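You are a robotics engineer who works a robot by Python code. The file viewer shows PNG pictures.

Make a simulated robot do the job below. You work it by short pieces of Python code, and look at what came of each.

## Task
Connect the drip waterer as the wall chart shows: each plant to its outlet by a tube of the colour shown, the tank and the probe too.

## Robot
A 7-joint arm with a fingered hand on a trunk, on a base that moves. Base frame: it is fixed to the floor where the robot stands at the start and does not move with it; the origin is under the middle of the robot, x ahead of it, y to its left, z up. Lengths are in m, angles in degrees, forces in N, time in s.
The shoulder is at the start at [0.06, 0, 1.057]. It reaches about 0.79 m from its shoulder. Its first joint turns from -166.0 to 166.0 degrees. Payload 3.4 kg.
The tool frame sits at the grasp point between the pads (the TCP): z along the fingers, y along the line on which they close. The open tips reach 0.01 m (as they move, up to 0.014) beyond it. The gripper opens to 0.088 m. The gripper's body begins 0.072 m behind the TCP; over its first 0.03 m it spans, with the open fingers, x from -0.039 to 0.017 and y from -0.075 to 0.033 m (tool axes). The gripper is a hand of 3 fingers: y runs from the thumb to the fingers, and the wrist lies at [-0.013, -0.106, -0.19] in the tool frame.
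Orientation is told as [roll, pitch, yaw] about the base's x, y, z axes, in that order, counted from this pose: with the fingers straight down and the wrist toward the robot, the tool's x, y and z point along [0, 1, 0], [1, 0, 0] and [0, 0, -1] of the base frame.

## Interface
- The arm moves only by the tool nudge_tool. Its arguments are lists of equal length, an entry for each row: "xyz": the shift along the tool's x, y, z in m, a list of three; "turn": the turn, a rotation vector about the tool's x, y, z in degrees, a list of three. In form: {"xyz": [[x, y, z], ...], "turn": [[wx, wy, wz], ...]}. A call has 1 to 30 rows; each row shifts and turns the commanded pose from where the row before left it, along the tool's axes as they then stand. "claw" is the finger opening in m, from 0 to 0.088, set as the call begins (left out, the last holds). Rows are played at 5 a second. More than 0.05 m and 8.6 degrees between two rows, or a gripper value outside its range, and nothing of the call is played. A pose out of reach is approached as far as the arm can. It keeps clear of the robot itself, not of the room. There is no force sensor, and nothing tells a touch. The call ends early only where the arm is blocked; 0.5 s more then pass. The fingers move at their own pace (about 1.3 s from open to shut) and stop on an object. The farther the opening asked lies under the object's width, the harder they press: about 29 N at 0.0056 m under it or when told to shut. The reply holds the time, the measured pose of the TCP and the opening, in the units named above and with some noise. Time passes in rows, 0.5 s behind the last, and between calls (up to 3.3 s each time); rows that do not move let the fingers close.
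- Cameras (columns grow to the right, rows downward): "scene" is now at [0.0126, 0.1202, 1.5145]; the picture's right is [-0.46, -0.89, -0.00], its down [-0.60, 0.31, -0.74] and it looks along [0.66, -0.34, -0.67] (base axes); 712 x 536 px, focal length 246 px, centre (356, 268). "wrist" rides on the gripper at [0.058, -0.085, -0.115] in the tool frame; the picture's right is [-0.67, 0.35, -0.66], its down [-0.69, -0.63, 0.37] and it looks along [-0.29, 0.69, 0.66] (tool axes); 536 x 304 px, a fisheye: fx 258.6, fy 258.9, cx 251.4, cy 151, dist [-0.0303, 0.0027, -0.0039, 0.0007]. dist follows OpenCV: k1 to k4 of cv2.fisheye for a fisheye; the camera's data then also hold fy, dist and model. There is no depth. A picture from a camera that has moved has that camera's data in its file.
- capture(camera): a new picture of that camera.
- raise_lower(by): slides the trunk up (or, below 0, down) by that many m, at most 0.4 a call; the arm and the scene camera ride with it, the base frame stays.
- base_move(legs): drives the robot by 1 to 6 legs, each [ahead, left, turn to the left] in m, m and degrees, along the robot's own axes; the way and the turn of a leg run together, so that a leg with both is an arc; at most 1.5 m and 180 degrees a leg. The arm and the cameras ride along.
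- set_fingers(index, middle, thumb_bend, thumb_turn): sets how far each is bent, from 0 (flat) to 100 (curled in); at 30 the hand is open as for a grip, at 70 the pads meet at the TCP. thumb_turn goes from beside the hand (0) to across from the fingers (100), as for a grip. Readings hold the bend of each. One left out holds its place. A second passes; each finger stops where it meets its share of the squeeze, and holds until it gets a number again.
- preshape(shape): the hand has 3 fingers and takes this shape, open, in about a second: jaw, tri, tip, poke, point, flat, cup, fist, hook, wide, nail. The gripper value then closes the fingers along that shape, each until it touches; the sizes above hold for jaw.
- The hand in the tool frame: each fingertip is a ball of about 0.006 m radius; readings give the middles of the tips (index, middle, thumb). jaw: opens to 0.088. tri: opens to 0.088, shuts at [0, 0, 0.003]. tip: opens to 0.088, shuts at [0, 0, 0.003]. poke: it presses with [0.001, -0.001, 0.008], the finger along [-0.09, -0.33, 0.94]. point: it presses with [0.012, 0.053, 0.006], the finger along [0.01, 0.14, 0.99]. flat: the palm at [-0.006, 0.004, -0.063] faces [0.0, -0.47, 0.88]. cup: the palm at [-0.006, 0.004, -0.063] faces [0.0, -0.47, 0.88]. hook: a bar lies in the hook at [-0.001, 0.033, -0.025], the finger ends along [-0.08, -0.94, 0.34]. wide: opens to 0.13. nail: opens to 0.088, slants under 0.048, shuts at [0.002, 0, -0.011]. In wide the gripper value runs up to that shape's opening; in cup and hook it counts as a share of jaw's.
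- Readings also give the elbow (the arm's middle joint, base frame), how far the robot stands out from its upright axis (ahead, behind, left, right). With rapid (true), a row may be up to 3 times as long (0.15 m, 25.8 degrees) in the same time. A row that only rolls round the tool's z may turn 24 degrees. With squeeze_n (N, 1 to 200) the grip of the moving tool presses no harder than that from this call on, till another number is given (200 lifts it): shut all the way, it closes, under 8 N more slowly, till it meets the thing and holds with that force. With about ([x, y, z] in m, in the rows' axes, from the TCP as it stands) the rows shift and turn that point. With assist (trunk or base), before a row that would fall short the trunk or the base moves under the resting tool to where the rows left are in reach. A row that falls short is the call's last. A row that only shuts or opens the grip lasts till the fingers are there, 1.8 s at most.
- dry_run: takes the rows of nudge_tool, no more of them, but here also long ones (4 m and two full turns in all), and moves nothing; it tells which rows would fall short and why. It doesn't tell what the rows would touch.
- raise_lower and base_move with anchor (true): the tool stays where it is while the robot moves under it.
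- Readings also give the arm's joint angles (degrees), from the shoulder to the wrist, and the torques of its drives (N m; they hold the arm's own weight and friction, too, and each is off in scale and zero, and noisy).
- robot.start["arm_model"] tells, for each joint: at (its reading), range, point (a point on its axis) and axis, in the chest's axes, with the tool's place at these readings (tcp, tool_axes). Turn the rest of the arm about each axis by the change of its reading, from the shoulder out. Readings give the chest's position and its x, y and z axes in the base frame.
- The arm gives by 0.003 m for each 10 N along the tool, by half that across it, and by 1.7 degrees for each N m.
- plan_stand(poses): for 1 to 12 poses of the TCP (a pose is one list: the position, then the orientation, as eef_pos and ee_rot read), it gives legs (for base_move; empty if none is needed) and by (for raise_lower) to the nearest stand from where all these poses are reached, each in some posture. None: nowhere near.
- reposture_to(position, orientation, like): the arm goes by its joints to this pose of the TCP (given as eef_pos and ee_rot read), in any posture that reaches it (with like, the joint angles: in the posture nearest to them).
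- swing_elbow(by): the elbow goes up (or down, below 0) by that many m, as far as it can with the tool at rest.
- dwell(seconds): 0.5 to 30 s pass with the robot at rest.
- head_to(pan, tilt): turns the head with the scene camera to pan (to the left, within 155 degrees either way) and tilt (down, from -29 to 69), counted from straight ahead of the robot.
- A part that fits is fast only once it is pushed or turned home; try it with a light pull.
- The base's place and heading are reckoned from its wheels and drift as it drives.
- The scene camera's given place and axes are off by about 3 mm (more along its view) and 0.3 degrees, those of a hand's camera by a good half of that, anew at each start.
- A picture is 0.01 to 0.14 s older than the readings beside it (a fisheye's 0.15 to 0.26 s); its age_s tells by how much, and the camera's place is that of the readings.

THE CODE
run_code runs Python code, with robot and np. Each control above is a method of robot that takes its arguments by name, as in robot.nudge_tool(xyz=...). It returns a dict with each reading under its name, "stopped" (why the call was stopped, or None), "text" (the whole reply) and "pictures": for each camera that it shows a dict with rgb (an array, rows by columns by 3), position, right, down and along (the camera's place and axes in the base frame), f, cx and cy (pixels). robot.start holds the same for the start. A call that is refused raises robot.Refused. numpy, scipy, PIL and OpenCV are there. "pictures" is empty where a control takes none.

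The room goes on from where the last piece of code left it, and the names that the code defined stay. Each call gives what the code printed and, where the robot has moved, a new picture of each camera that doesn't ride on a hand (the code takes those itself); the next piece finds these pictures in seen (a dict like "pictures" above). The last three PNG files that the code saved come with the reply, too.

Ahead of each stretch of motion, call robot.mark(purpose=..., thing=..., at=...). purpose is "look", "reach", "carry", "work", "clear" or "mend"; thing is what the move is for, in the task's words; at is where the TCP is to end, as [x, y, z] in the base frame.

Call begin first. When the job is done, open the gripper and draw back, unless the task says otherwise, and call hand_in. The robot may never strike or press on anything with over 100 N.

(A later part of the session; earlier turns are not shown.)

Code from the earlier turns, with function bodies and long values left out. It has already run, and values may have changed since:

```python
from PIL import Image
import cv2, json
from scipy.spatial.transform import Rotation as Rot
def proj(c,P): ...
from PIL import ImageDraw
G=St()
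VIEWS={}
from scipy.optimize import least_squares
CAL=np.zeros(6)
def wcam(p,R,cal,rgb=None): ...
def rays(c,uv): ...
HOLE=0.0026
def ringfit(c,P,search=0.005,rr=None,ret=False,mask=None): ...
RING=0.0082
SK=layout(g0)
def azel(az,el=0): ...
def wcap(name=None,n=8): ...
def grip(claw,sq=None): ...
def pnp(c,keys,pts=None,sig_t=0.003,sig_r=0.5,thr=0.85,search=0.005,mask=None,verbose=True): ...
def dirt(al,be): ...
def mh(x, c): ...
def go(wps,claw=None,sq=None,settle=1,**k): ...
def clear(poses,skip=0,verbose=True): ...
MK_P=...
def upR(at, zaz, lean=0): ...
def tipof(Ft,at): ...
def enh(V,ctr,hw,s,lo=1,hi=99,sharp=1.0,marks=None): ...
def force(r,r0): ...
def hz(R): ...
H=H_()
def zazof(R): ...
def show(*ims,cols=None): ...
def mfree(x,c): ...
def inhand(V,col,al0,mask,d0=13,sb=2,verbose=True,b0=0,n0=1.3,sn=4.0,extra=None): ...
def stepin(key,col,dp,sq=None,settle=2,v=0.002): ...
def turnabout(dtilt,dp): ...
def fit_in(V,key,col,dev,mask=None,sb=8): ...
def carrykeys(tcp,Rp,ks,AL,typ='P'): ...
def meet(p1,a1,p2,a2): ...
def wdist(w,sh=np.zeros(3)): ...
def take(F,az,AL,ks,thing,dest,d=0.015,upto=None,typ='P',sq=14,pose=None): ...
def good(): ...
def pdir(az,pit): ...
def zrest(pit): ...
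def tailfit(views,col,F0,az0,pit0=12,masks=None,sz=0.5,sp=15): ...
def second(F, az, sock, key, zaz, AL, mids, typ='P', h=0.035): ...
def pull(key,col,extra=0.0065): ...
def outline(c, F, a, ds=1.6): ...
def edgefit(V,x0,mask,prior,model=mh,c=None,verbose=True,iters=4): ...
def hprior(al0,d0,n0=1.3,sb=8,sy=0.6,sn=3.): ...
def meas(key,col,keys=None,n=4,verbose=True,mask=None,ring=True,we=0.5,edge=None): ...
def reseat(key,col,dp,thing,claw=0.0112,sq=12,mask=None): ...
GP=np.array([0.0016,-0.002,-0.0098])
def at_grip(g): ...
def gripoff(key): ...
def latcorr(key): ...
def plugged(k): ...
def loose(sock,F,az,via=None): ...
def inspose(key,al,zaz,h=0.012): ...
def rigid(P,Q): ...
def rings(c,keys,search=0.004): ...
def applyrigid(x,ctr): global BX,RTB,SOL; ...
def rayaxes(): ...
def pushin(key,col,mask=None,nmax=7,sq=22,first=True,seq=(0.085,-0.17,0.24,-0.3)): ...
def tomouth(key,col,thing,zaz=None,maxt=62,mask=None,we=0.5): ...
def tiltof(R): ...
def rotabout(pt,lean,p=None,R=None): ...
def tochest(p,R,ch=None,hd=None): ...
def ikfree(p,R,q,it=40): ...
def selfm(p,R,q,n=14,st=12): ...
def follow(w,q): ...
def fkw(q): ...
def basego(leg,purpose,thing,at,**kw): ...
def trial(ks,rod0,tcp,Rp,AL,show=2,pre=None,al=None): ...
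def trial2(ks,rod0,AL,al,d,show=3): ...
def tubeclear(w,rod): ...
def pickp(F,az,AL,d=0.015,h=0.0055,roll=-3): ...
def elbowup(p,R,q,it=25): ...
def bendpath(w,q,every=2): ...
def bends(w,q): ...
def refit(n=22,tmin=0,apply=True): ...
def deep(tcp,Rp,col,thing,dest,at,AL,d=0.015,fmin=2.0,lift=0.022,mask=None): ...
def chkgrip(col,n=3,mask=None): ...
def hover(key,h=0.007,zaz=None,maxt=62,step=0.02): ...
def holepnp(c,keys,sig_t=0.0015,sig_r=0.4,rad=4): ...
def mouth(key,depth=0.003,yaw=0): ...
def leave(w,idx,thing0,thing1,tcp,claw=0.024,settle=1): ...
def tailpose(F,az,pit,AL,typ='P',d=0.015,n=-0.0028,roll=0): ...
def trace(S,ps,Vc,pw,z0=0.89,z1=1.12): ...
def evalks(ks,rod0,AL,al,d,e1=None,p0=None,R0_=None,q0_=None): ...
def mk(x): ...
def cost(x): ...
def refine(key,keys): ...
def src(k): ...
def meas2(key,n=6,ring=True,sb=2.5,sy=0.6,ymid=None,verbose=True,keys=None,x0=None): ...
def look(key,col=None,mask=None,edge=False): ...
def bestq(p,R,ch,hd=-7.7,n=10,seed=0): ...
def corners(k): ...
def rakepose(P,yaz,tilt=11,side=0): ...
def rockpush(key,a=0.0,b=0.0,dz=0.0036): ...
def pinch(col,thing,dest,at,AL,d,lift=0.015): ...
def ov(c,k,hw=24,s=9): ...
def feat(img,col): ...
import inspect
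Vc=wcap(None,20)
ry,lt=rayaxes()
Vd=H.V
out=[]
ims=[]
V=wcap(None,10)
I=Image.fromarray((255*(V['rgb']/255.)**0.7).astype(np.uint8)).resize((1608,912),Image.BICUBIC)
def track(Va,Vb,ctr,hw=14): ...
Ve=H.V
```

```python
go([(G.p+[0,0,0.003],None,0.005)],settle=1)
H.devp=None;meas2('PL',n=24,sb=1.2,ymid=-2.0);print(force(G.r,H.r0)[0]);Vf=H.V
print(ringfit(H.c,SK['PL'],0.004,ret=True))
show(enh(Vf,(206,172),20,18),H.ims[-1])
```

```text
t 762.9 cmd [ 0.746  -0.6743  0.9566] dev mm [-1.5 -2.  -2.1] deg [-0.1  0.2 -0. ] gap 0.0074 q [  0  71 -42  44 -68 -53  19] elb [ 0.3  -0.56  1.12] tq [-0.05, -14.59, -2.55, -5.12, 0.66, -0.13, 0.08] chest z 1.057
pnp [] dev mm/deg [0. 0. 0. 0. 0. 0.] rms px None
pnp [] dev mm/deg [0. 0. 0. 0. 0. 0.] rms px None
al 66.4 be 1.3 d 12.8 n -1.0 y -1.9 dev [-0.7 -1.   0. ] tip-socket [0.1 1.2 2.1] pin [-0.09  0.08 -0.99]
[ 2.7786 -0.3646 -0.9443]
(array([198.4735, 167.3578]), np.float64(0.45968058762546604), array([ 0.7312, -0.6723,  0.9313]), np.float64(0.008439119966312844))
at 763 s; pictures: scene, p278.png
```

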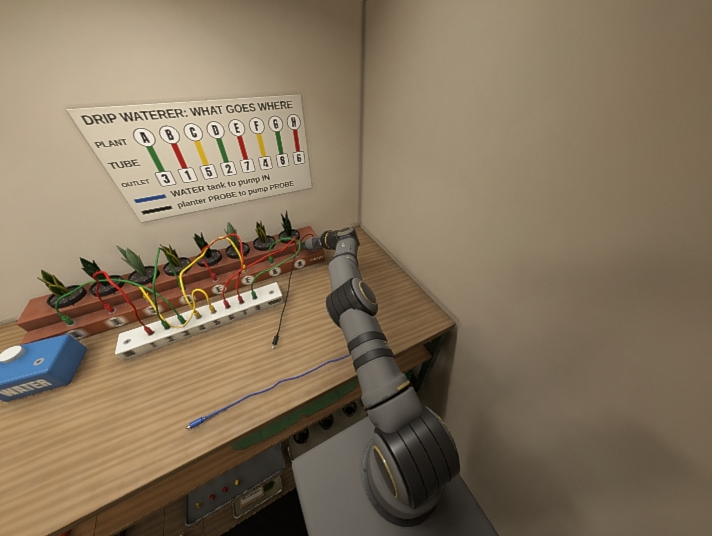

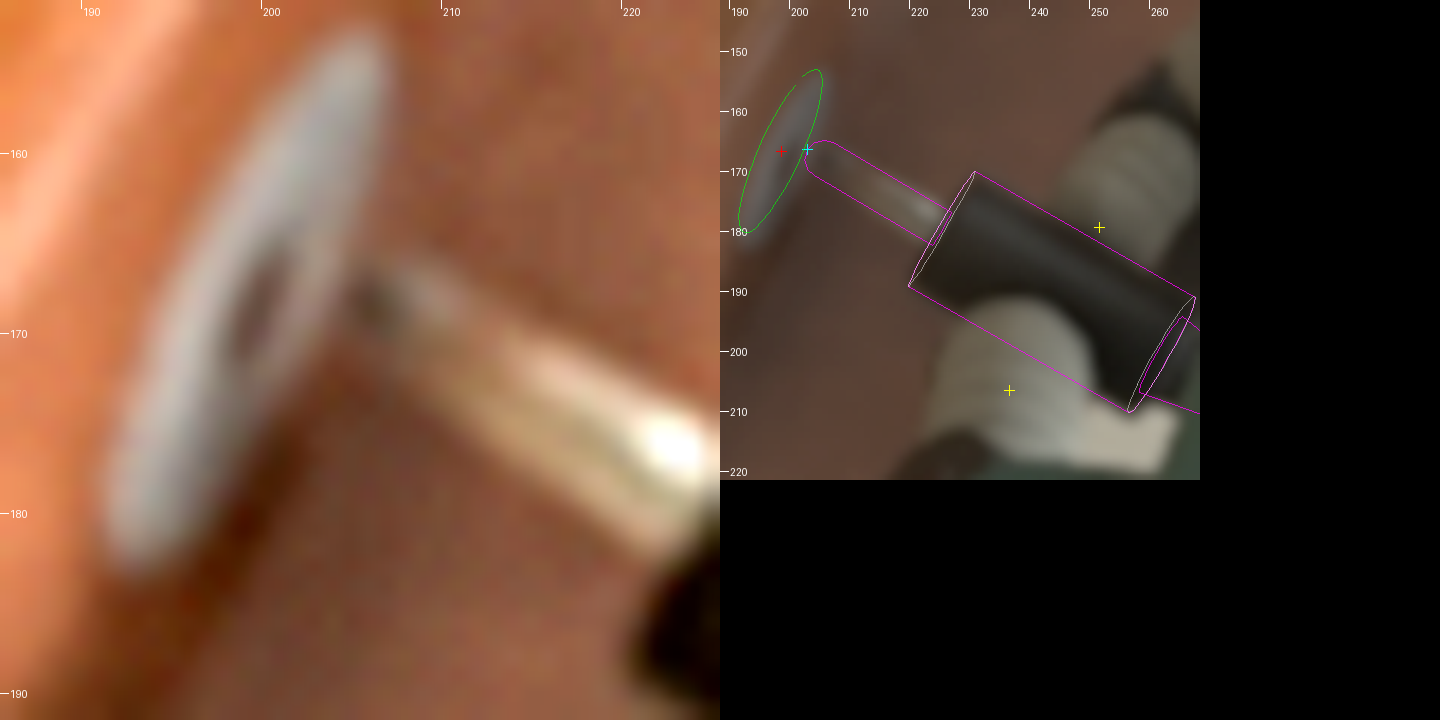

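```python
cf=H.c
def onplane(c,uv,P0,n):
    d=rays(c,np.array(uv,float));d=np.array(d).reshape(3);return c['position']+d*((P0-c['position'])@n)/(d@n)
nf=azel(-7.0)
FE=[((262,90),SK['H'],12),((302,32),SK['G'],11),((219,52),SK['H']-nf*0.022,14),((156,130),SK['H']-nf*0.022,14),((140,160),SK['H']-nf*0.022,12),((197,178),SK['PL'],7),((203,157),SK['PL'],7)]
def camshift(V):
    P=[];U=[]
    for uv,P0,hw in FE:
        try:s,cc=track(Vf,V,uv,hw)
        except Exception as e:continue
        if cc>0.95:P.append(onplane(cf,uv,P0,nf));U.append(np.array(uv)+s)
    P=np.array(P);U=np.array(U)
    def cam(x):return wcam(cf['tp']+x[:3]*1e-3,Rot.from_rotvec(np.radians(x[3:])).as_matrix()@cf['tR'],CAL,V['rgb'])
    s=least_squares(lambda x:np.r_[(proj(cam(x),P)-U).ravel()/0.15,x[3:]/0.15],np.zeros(6),loss='soft_l1');return s.x,len(P),s.fun[:-3].std()*0.15,cam(s.x)
x_now=H.x.copy()
def fitx(V,x0):
    mid=np.array([2.2,-2.0,-11.]);al0,d0=x0[3],x0[5]
    def pr(x):
        p=dirt(x[3],x[4]);nn=np.cross([0,1,0],p);nn/=np.linalg.norm(nn);nn*=np.sign(nn[2]);w=x[:3]-mid
        return np.r_[w[1]/0.1,w@p/0.1,(x[4])/0.5,(x[3]-al0)/25,(w@nn+1)/3,(x[5]-d0)/4]
    return edgefit(V,np.array(x0,float),MK_P,pr,verbose=False,iters=5)
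for nm,V,al,d in [('c',Vc,60,10.1),('d',Vd,60,10.4),('e',Ve,65,12.6),('f',Vf,66,12.8)]:
    s,n,rms,c=camshift(V);x0=x_now.copy();x0[3]=al;x0[5]=d;x=fitx(V,x0);Ft,at,_=mh(x,None)
    e=(c['tp']+c['tR']@tipof(Ft,at)-SK['PL'])*1e3
    print(nm,s.round(2),n,round(rms,2),x.round(1),'tip ry,lt,z',np.round([e[:2]@ry,e[:2]@lt,e[2]],2),'ring px',proj(c,SK['PL']).round(1))
```

```text
c [-2.87  0.78 -4.28  0.06  0.01  0.07] 6 0.11 [  2.8  -2.  -11.9  56.9  -0.3   9.7   0.1] tip ry,lt,z [ 0.74 -0.5   0.62] ring px [205.4 172.8]
d [-2.55 -0.09 -3.73 -0.01  0.01  0.  ] 6 0.11 [  2.8  -2.  -12.   59.9  -0.4  10.3   0.1] tip ry,lt,z [-0.32 -0.68  0.53] ring px [205.2 170.8]
e [ 0.18  0.41 -1.98  0.03  0.03  0.02] 7 0.2 [  2.6  -2.  -11.9  66.6   0.3  12.7  -0.1] tip ry,lt,z [0.23 1.21 0.23] ring px [201.5 168.8]
f [0. 0. 0. 0. 0. 0.] 7 0.0 [  2.6  -2.  -12.   67.9   0.2  13.   -0.1] tip ry,lt,z [-0.7  1.2  2. ] ring px [198.8 166.8]
at 763 s; pictures: none, as the robot has not moved
```

```python
def strip(V,ctr,ang,s=24,hw=(9,16)):
    a=np.radians(ang);u=np.array([np.cos(a),np.sin(a)]);v=np.array([-np.sin(a),np.cos(a)])
    X,Y=np.meshgrid(np.arange(-hw[0]*s,hw[0]*s)/s,np.arange(-hw[1]*s,hw[1]*s)/s)
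    mx=(ctr[0]+X*u[0]+Y*v[0]).astype(np.float32);my=(ctr[1]+X*u[1]+Y*v[1]).astype(np.float32)
    return cv2.remap(V['rgb'].astype(np.float32),mx,my,cv2.INTER_CUBIC)
ims=[];SS={}
for nm,V in [('c',Vc),('d',Vd),('e',Ve),('f',Vf)]:
    c=camshift(V)[3];ctr=proj(c,SK['PL'])+[0.8,1.6];A=strip(V,ctr,23.);g=A[:,:24*3].mean((0,1));A=A/g*np.array([140,95,70]);SS[nm]=A
    I=Image.fromarray(np.clip((A-40)*2.2,0,255).astype(np.uint8));d=ImageDraw.Draw(I);d.line([(216,0),(216,40)],fill=(0,255,0));d.line([(216,728),(216,768)],fill=(0,255,0));d.line([(0,384),(60,384)],fill=(0,255,0));ims.append(I)
show(*ims,cols=4)
np.set_printoptions(linewidth=200)
for nm in 'cdef':
    print(nm);print(SS[nm][384-24*5:384+24*5+1:24,216-24*4:216+24*6:24].mean(-1).round().astype(int))
```

```text
c
[[ 91 100 103  99  92  87  85  79  73  71]
 [ 93 102 105 100  92  88  87  82  78  77]
 [ 94 103 106  98  90  88  89  87  87  88]
 [ 96 104 104  94  85  85  88  89  91  96]
 [ 96 102  99  85  76  77  81  83  87  94]
 [ 97 102  95  81  71  70  72  74  78  86]
 [100 104 100  86  75  74  76  75  77  84]
 [100 107 105  93  84  81  83  81  80  83]
 [100 107 108 100  90  87  86  82  78  79]
 [ 99 108 109 104  95  90  85  78  72  70]
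 [100 107 108 103  96  91  85  75  68  65]]
d
[[ 95 104 110 106  99  93  90  84  74  66]
 [ 98 107 112 107  98  90  88  83  76  72]
 [100 110 114 106  94  87  85  85  84  86]
 [103 112 113 101  86  78  80  85  92 101]
 [103 112 110  94  76  70  73  81  91 104]
 [103 112 107  89  71  66  68  73  81  94]
 [103 111 108  92  74  69  72  74  79  86]
 [103 111 109  95  82  78  80  81  83  87]
 [101 110 108 100  88  83  83  83  82  84]
 [ 99 106 107 100  90  84  80  76  73  73]
 [ 98 104 105  99  91  85  79  71  64  61]]
e
[[108 121 126 121 114 104  99  93  91  93]
 [113 125 126 119 108  94  85  82  82  86]
 [115 127 128 117  99  83  75  73  73  73]
 [117 128 127 112  92  78  76  75  72  67]
 [117 128 126 110  89  78  80  81  76  69]
 [118 128 124 106  85  78  84  84  78  70]
 [119 127 122 105  84  79  85  84  75  64]
 [116 125 121 104  84  81  86  80  68  57]
 [114 122 119 105  90  88  88  79  66  55]
 [113 121 119 108  97  94  91  79  65  56]
 [112 120 119 110 101  96  90  78  64  58]]
f
[[110 120 123 118 110 105 104  97  86  81]
 [113 121 122 112 102 101 103  99  86  77]
 [113 122 120 107  94  94  99  98  85  72]
 [115 123 118 102  87  87  96  94  83  71]
 [117 124 117  99  82  82  92  93  82  72]
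 [118 125 118  98  80  80  89  89  80  70]
 [120 126 118  98  79  78  86  85  77  67]
 [121 127 120 101  81  78  85  83  73  63]
 [122 129 122 103  85  80  83  78  69  61]
 [121 128 123 109  92  84  81  74  65  58]
 [118 127 126 113  97  85  78  70  60  55]]
at 763 s; pictures: p279.png
```

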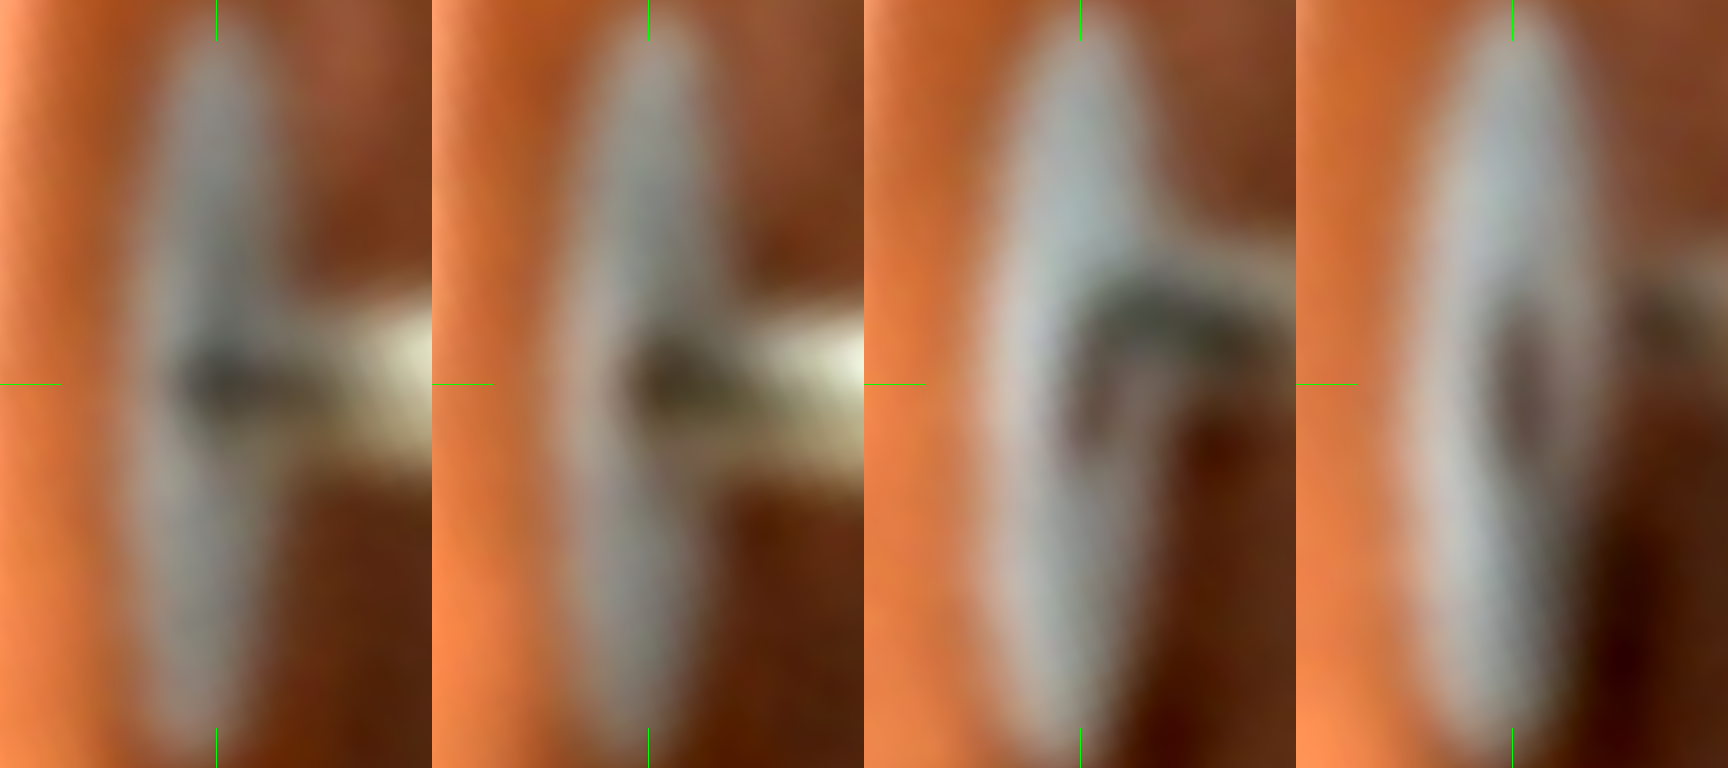

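```python
FE3=[(onplane(cf,uv,P0,nf),hw) for uv,P0,hw in FE[:5]]
def camreg(V,c0=None):
    c=V if c0 is None else c0;A=cv2.cvtColor(Vf['rgb'],cv2.COLOR_RGB2GRAY).astype(np.float32);B=cv2.cvtColor(V['rgb'],cv2.COLOR_RGB2GRAY).astype(np.float32);c00=c
    for it in range(2):
        P=[];U=[]
        for (Pf,hw),n in [(f_,nf) for f_ in FE3]+[((SK['PL']+np.r_[lt*s_,0],5),np.array([0,0,1.])) for s_ in (0.0065,-0.0065)]:
            uv=proj(c,Pf);x0,y0=int(uv[0]-hw),int(uv[1]-hw)
            if min(x0,y0)<7:continue
            uu,vv=np.meshgrid(np.arange(x0,x0+2*hw),np.arange(y0,y0+2*hw));d=rays(c,np.stack([uu,vv],-1).astype(float));n=nf
            Q=c['position']+d*(((Pf-c['position'])@n)/(d@n))[...,None];m=proj(cf,Q.reshape(-1,3)).reshape(2*hw,2*hw,2).astype(np.float32)
            T_=cv2.remap(A,m[...,0],m[...,1],cv2.INTER_CUBIC);mm=cv2.matchTemplate(B[y0-7:y0+2*hw+7,x0-7:x0+2*hw+7],T_,cv2.TM_CCOEFF_NORMED);l=cv2.minMaxLoc(mm)[3]
            try:cc,W=cv2.findTransformECC(T_,B,np.array([[1,0,x0-7+l[0]],[0,1,y0-7+l[1]]],np.float32),cv2.MOTION_TRANSLATION,(3,100,1e-6),None,1)
            except Exception:continue
            if cc>0.93:P.append(Pf);U.append(uv+W[:,2]-[x0,y0])
        P=np.array(P);U=np.array(U)
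        cam=lambda x:wcam(c00['tp']+x[:3]*1e-3,Rot.from_rotvec(np.radians(x[3:])).as_matrix()@c00['tR'],CAL,V['rgb'])
        s=least_squares(lambda x:np.r_[(proj(cam(x),P)-U).ravel()/0.2,x[3:]/0.12,x[:3]/3],np.zeros(6),loss='soft_l1');c=cam(s.x)
    return c,s.x,len(P),s.fun[:-6].std()*0.2
def tipm(n=12):
    V=wcap(None,n);c,s,k,rms=camreg(V);x=fitx(V,H.x);H.x=x;Ft,at,_=mh(x,None);H.Ft,H.at,H.V,H.c=Ft,at,V,c;H.dev=c['tp']-G.p
    e=(c['tp']+c['tR']@tipof(Ft,at)-SK['PL'])*1e3;H.t=np.array([e[:2]@ry,e[:2]@lt+0.63,e[2]-0.73]);H.pin=c['tR']@at
    print('dev',s.round(2),k,round(rms,2),'x',x.round(1),'tip ry,lt,z',H.t.round(2),'pin',H.pin.round(2),'F',force(G.r,H.r0)[0].round(1),'gap',G.r['finger_gap']);return V
tipm();print(tiltof(G.R),zazof(G.R))
R=upR(H.at,zazof(G.R),1.5);tw=G.p+G.R@tipof(H.Ft,H.at)+np.r_[ry*(0.7-H.t[0])*1e-3+lt*(0-H.t[1])*1e-3,0.0008];p=tw-R@tipof(H.Ft,H.at)
print(tiltof(R),p-G.p);clear([(p-[0,0,0.02],R)])
```

```text
dev [-0.68 -0.98  0.02  0.01 -0.01  0.01] 7 0.04 x [  2.6  -2.  -12.   67.7   0.2  13.   -0.1] tip ry,lt,z [-0.57  1.79  1.32] pin [-0.12  0.07 -0.99] F [ 2.8 -0.4 -0.9] gap 0.0074
59.673691722828025 -21.34200851596062
66.18383483214379 [-0.0007  0.0001  0.0024]
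clearance mm (row, ball): {'step': (2, 0, 3), 'upper': (7, 0, 2), 'plugH': (11, 0, 4)}
at 763 s; pictures: none, as the robot has not moved
```

```python
H.maxt=67
go([(p,R,0.005)],settle=2,ang=4)
V=tipm();show(enh(V,(208,175),26,12))
```

```text
t 764.1 cmd [ 0.7453 -0.6742  0.9589] dev mm [-2.  -1.3 -0.6] deg [ 0.   0.1 -0.2] gap 0.0076 q [ -2  69 -39  51 -61 -52   4] elb [ 0.3  -0.54  1.13] tq [-0.37, -14.29, -2.22, -4.87, 0.87, -0.18, 0.0] chest z 1.057
dev [-0.29 -0.95  0.86  0.01  0.02 -0.04] 5 0.04 x [  2.6  -2.  -11.8  64.8   0.1  12.2  -0.1] tip ry,lt,z [ 2.37 -0.97  3.67] pin [ 0.02 -0.01 -1.  ] F [ 1.7 -0.7 -0.5] gap 0.0076
at 764 s; pictures: scene, p280.png
```

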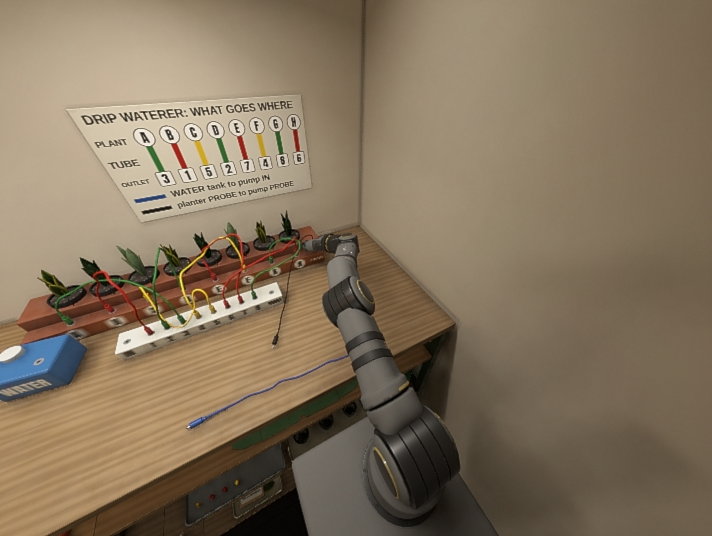

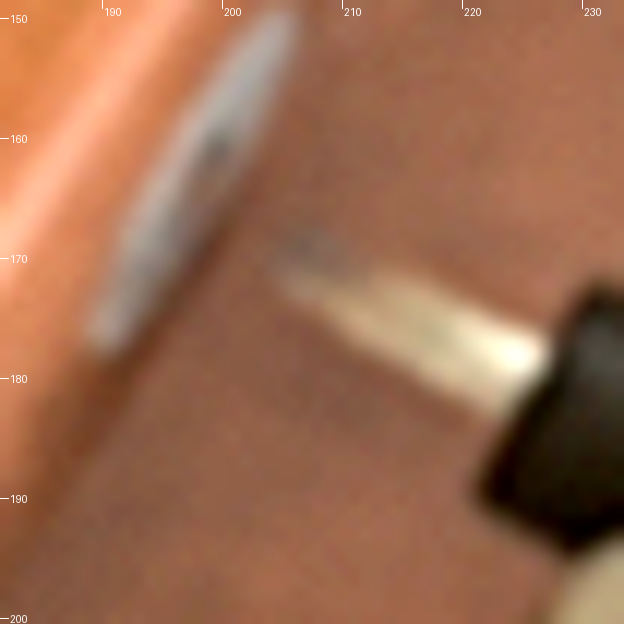

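```python
def tipto(t,**k):
    d=(np.array(t)-H.t)*1e-3;go([(G.p+np.r_[ry*d[0]+lt*d[1],d[2]],None,0.005)],settle=1,quiet=True,**k);return tipm()
V=tipto([0.8,0,0.8]);show(enh(V,(208,175),26,12))
```

```text
dev [-0.01 -1.09  1.12  0.01 -0.   -0.05] 5 0.12 x [  2.5  -2.  -11.6  62.9   0.1  11.9  -0. ] tip ry,lt,z [ 1.92 -0.8   1.45] pin [ 0.05 -0.02 -1.  ] F [ 1.5 -0.6 -0.5] gap 0.0076
at 765 s; pictures: scene, p281.png
```

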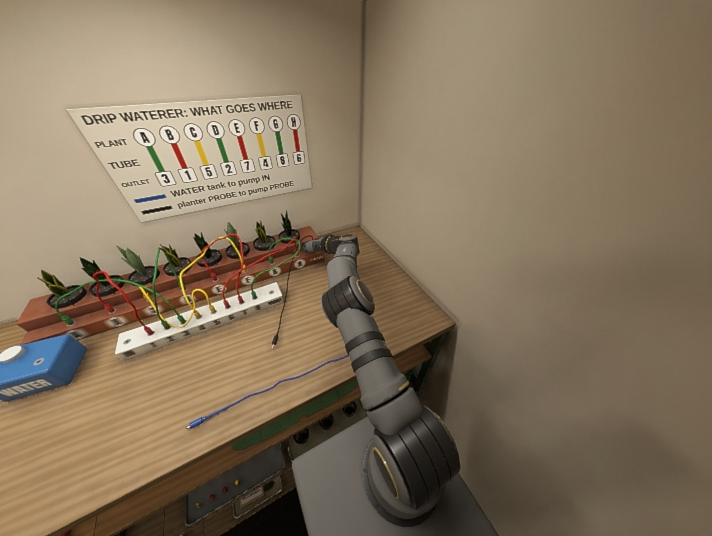

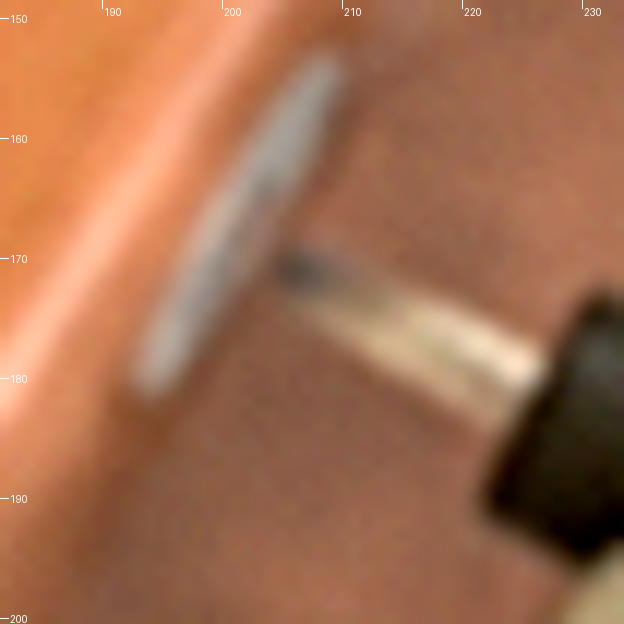

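```python
d=np.r_[ry*(-0.0018)+lt*0.0013,0];H.r0=G.r
go([(G.p+d+[0,0,-0.0004],None,0.005),(G.p+d+[0,0,-0.0045],None,0.0025)],settle=1,quiet=True);V=tipm();show(enh(V,(208,175),26,12))
```

```text
dev [-0.49 -0.63  2.15 -0.02  0.06 -0.01] 5 0.13 x [  2.4  -2.  -11.3  60.7   0.2  11.6  -0.1] tip ry,lt,z [ 0.82  0.35 -1.67] pin [ 0.09 -0.04 -1.  ] F [0.6 0.1 1.6] gap 0.0076
at 766 s; pictures: scene, p282.png
```

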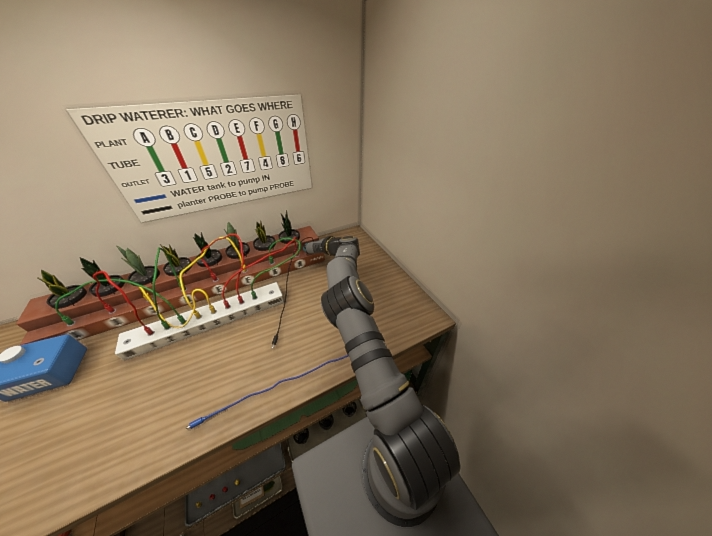

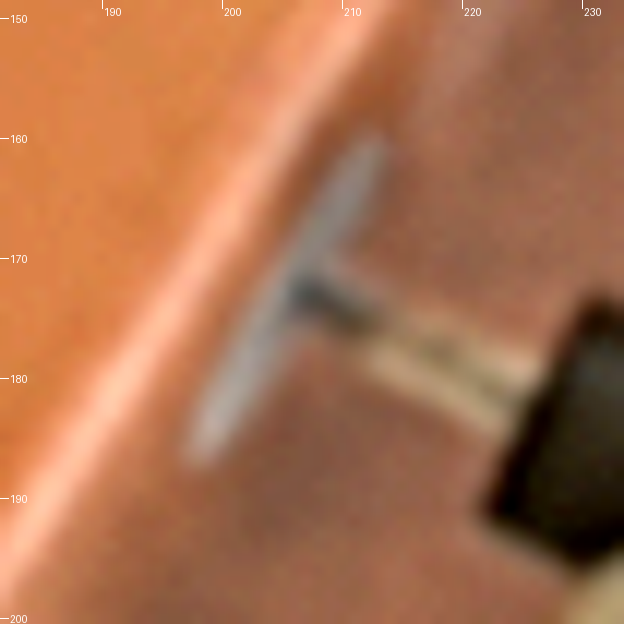

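```python
b=hz(G.R);print(b)
go([(G.p+b*0.0014+[0,0,-0.004],None,0.002)],settle=1,quiet=True);V=tipm();show(enh(V,(212,177),26,12))
```

```text
[ 0.9314 -0.3639  0.    ]
dev [ 0.22  0.72  2.53  0.    0.02 -0.01] 4 0.12 x [  3.   -2.  -12.   52.3   0.1  10.2  -0. ] tip ry,lt,z [ 5.07 -0.75 -3.59] pin [ 0.22 -0.09 -0.97] F [3.  0.6 3.1] gap 0.0075
at 767 s; pictures: scene, p283.png
```

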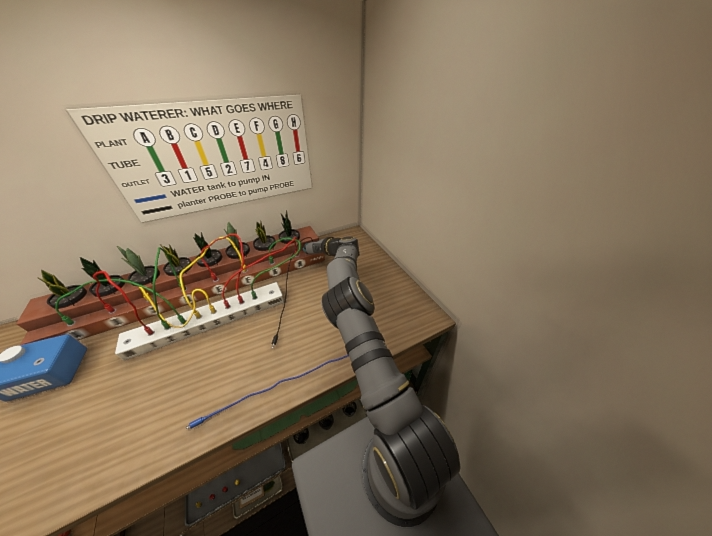

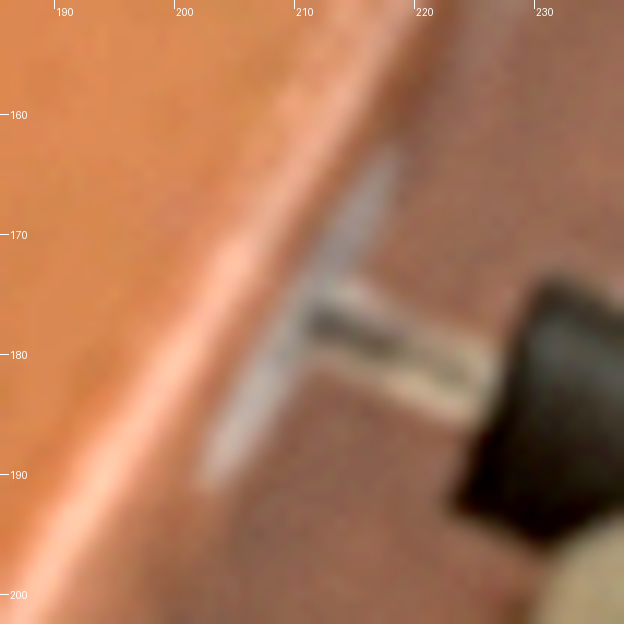

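```python
pt=G.p+G.R@(H.Ft+H.at*0.0115)
p1,R1=rotabout(pt,-hz(G.R)*[1,1,0] [:2].__len__()*0+(-hz(G.R)[:2]*0.2)) if False else rotabout(pt,-hz(G.R)[:2]*0.2)
print(tiltof(R1),p1-G.p,R1@H.at)
```

```text
54.724678929527315 [ 0.0034 -0.0013 -0.0018] [ 0.0391 -0.0164 -0.9991]
at 767 s; pictures: none, as the robot has not moved
```

```python
pm_,Rm_=rotabout(pt,-hz(G.R)[:2]*0.1)
go([(pm_+b*0.0005,Rm_,0.003),(p1+b*0.001+[0,0,-0.001],R1,0.003),(p1+b*0.001+[0,0,-0.0035],R1,0.003)],settle=1,quiet=True,ang=3.2);V=tipm();show(enh(V,(215,180),26,12))
```

```text
dev [-0.6  -0.55  4.19 -0.02 -0.03  0.06] 6 0.18 x [  3.3  -2.  -12.9  58.6  -0.   10.    0. ] tip ry,lt,z [ 1.36 -0.09 -5.07] pin [-0.06  0.02 -1.  ] F [1.9 2.1 6.4] gap 0.0075
at 769 s; pictures: scene, p284.png
```

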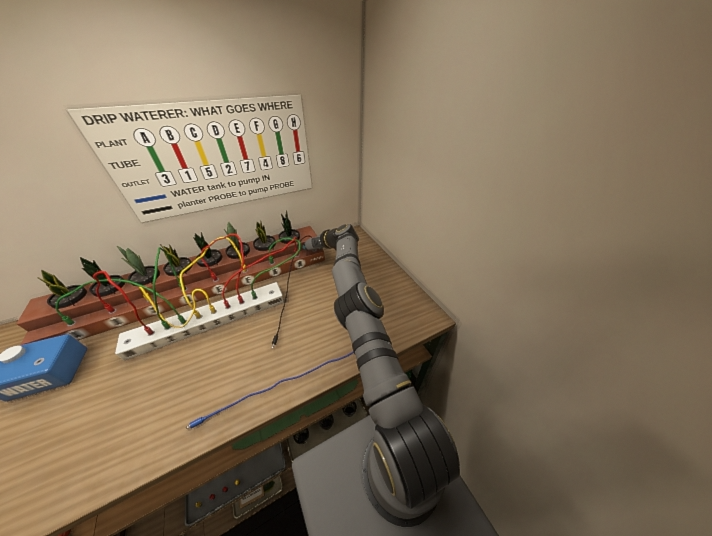

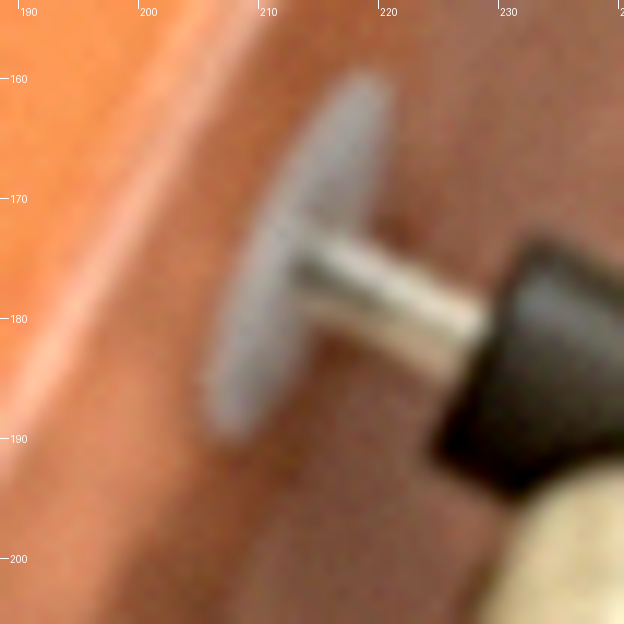

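```python
def rockj(lean,dz=0.004,n=2,dxy=(0,0)):
    pt=G.p+G.R@(H.Ft+H.at*0.008);p1,R1=rotabout(pt,np.array(lean));gp0=G.p+G.R@GP;gp1=p1+R1@GP;p1=p1+[dxy[0],dxy[1],gp0[2]-gp1[2]-dz]
    go([(p1,R1,dz/n+0.0006)],settle=1,quiet=True,ang=3.2)
rockj(b[:2]*0.05+lt*0.02,0.004);V=tipm();show(enh(V,(220,180),26,12))
```

```text
dev [-1.13  0.04  5.16  0.07  0.   -0.  ] 5 0.09 x [  3.7  -2.  -13.   54.   -0.    8.6  -0. ] tip ry,lt,z [ 2.57 -0.31 -7.03] pin [ 0.05 -0.   -1.  ] F [2.  2.1 9.4] gap 0.0079
at 770 s; pictures: scene, p285.png
```

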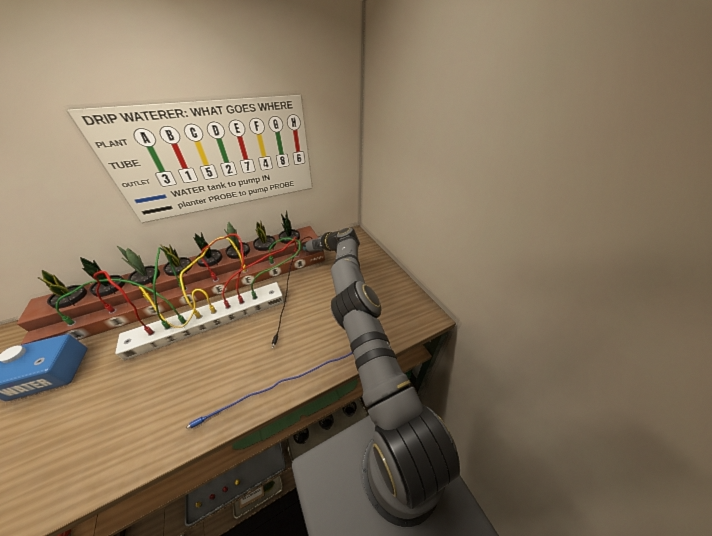

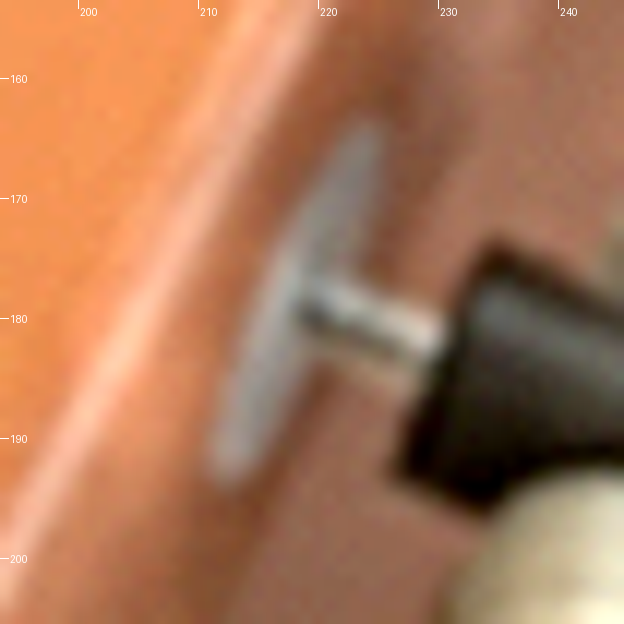

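```python
robot.mark(purpose='mend',thing='probe jack: pinch it higher to press it home',at=(G.p+[0,0,0.011]).tolist())
go([(G.p+[0,0,0.005],None,0.005)],settle=0,quiet=True)
go([(G.p,None),(G.p+[0,0,0.0065]-b*0.0005,None,0.0065)],claw=0.0135,sq=8,settle=1,quiet=True);H.r0=G.r
H.x[5]=16;V=tipm();show(enh(V,(228,182),40,9))
```

```text
dev [-0.37 -1.09 -0.98  0.02 -0.02  0.03] 6 0.3 x [  4.5  -2.  -14.5  56.6  -0.   14.7  -0.1] tip ry,lt,z [ 0.47  0.26 -7.7 ] pin [ 0.01  0.01 -1.  ] F [0. 0. 0.] gap 0.0124
at 772 s; pictures: scene, p286.png
```

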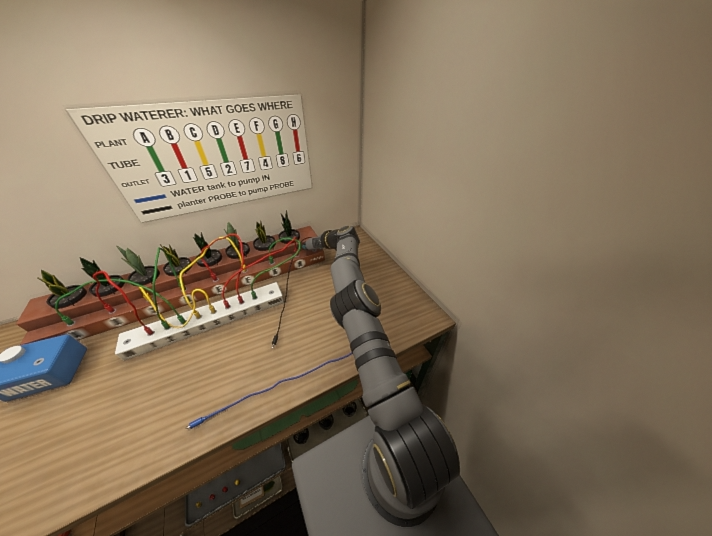

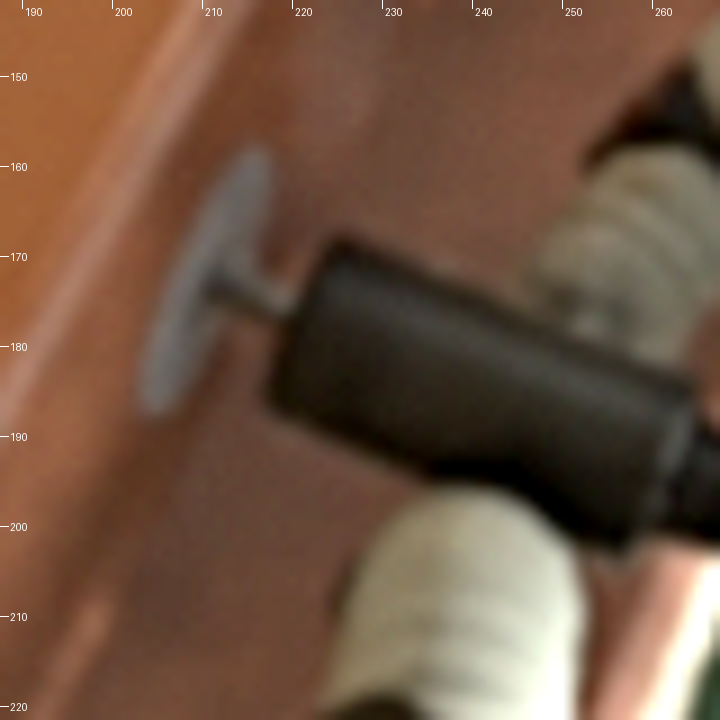

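```python
go([(G.p+[0,0,0.0015]-b*0.001,None,0.005)],settle=0,quiet=True);grip(0.0,8);H.r0=G.r
robot.mark(purpose='work',thing='probe jack into the planter PROBE socket',at=(G.p-[0,0,0.012]).tolist())
go([(G.p,None),(G.p+[0,0,-0.008],None,0.003)],claw=0.0,sq=22,settle=1,quiet=True);V=tipm();show(enh(V,(228,182),40,9))
```

```text
t 773.8 gap 0.009 tips [[0.0028, 0.0093, -0.0106], [-0.0078, -0.0021, -0.043], [0.002, -0.0108, -0.0113]] bend [74.0, 96.0, 50.0, 100.0] dev [-2.6 -1.8 -1. ] tq [-0.09, -13.8, -2.01, -4.9, 0.69, -0.1, 0.06]
dev [-0.72 -0.51  7.58  0.05 -0.02 -0.03] 7 0.15 x [  5.2  -2.  -14.7  51.1   0.   15.8  -0.2] tip ry,lt,z [ 1.39  0.21 -7.  ] pin [ 0.1  -0.02 -0.99] F [ 2.   0.6 10.9] gap 0.0076
at 775 s; pictures: scene, p287.png
```

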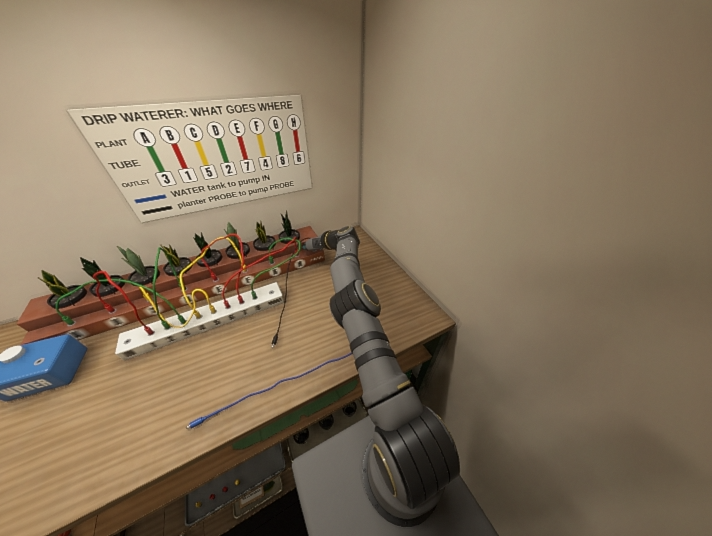

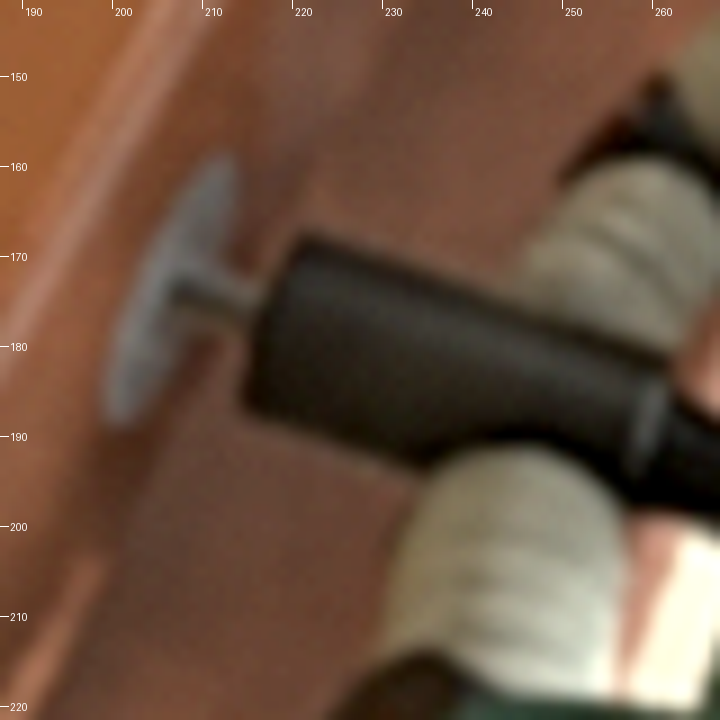

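```python
rockj(-ry*0.05,0.001,2,dxy=b[:2]*0.0015);V=tipm();show(enh(V,(228,182),40,9))
```

```text
dev [-1.78  0.06  6.52  0.13 -0.13  0.08] 6 0.45 x [  5.1  -2.  -14.7  51.6  -0.   14.4  -0.1] tip ry,lt,z [ 1.2   0.35 -7.55] pin [ 0.05 -0.03 -1.  ] F [ 0.4  1.  11.5] gap 0.0083
at 776 s; pictures: scene, p288.png
```

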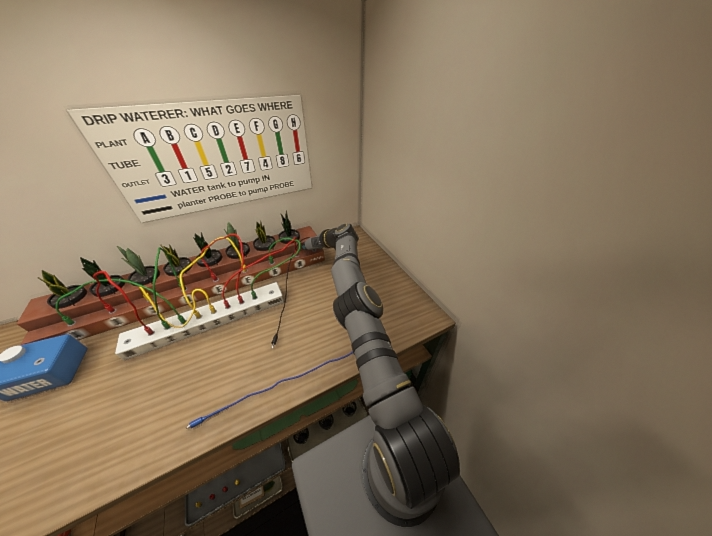

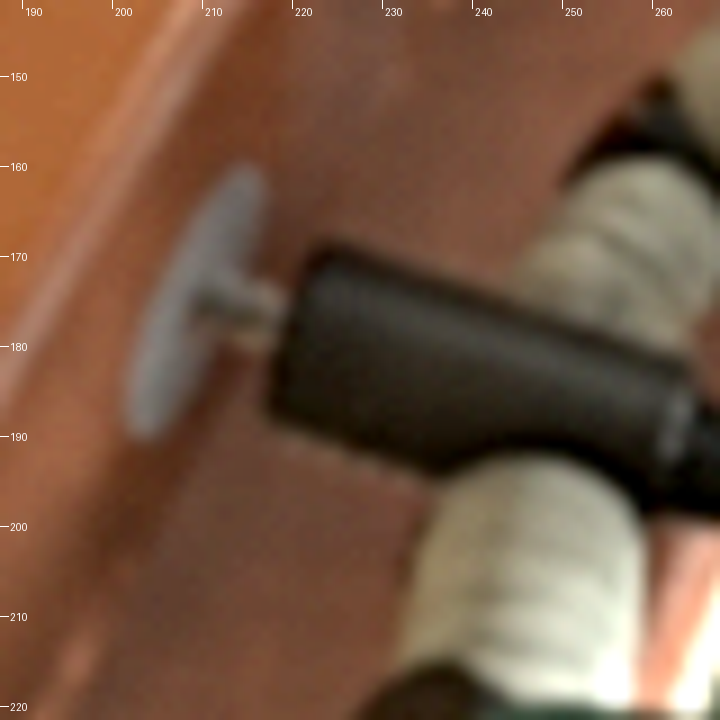

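```python
rockj(lt*0.04,0.002,2,dxy=-lt*0.0012+b[:2]*0.0005);V=tipm();show(enh(V,(228,182),40,9))
```

```text
dev [-1.05  1.4   7.41 -0.08 -0.04  0.4 ] 6 0.47 x [  5.5  -2.  -15.2  51.8  -0.1  13.8  -0.1] tip ry,lt,z [ 1.86  0.51 -7.98] pin [ 0.03  0.01 -1.  ] F [ 0.3  2.2 12.8] gap 0.0083
at 777 s; pictures: scene, p289.png
```

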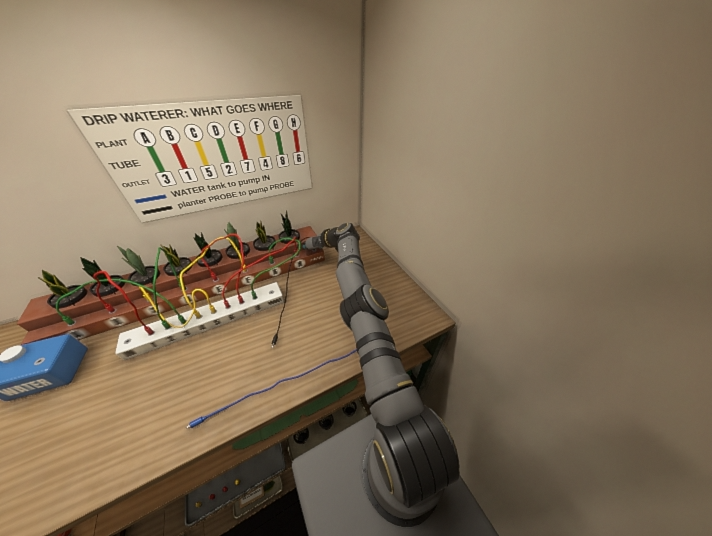

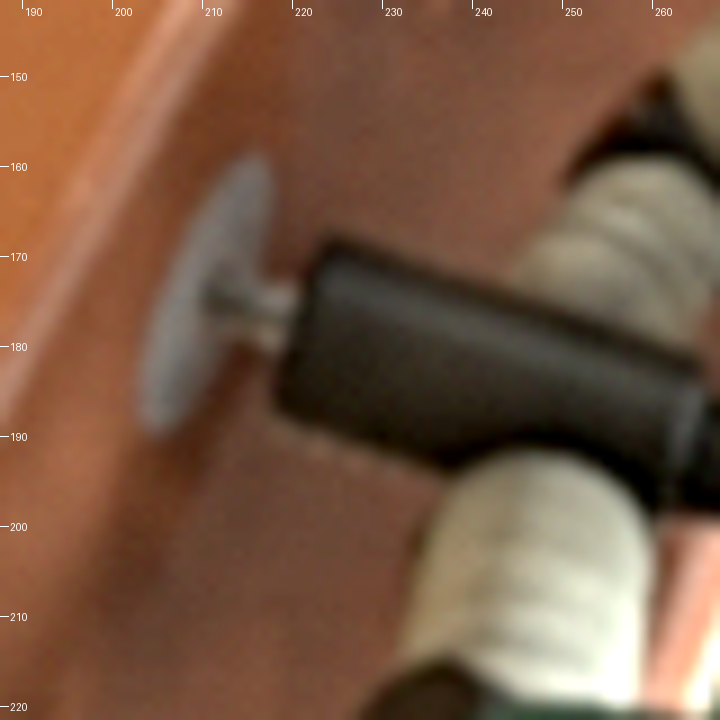

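```python
go([(G.p,None)],claw=0.0,sq=29,settle=0,quiet=True)
rockj(ry*0.07,0.003,2);V=tipm();show(enh(V,(228,182),40,9))
```

```text
dev [-1.02  0.16  7.75  0.04 -0.02 -0.01] 5 0.09 x [  6.6  -2.  -16.2  49.8   0.1  12.6  -0.2] tip ry,lt,z [ 1.65 -0.21 -9.95] pin [ 0.13  0.01 -0.99] F [1.7 0.9 9.4] gap 0.0078
at 778 s; pictures: scene, p290.png
```

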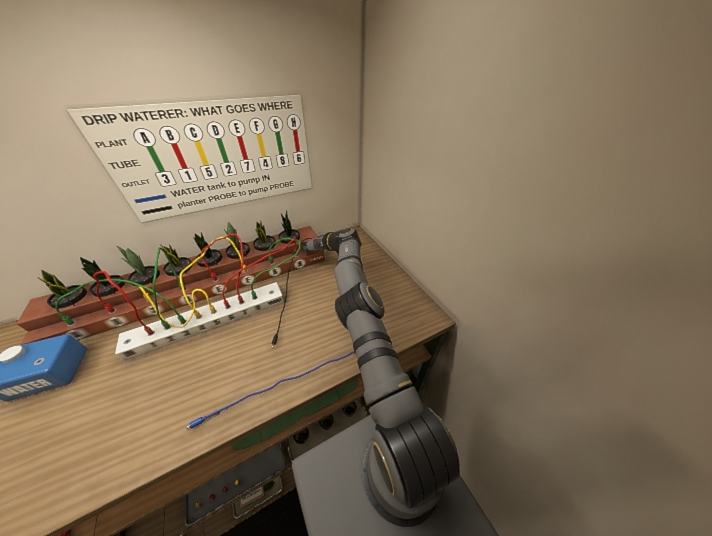

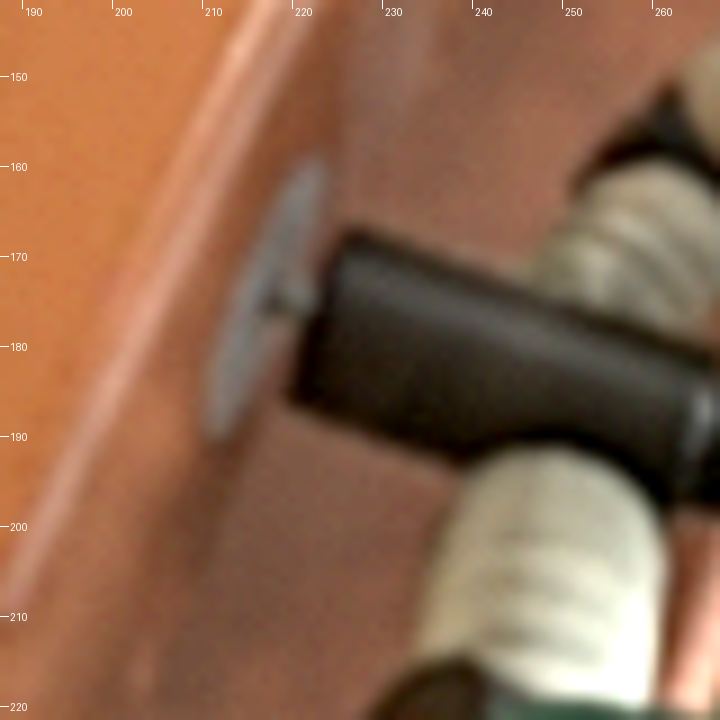

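```python
rockj(-ry*0.07,0.004,2);V=tipm();show(enh(V,(228,182),40,9))
```

```text
dev [-1.53 -0.39  8.22  0.24 -0.08  0.01] 5 0.21 x [  6.3  -2.  -16.4  52.6  -0.   12.6  -0.1] tip ry,lt,z [ -0.47   0.11 -12.88] pin [ 0.02  0.02 -1.  ] F [ 0.4  0.7 14. ] gap 0.0072
at 779 s; pictures: scene, p291.png
```

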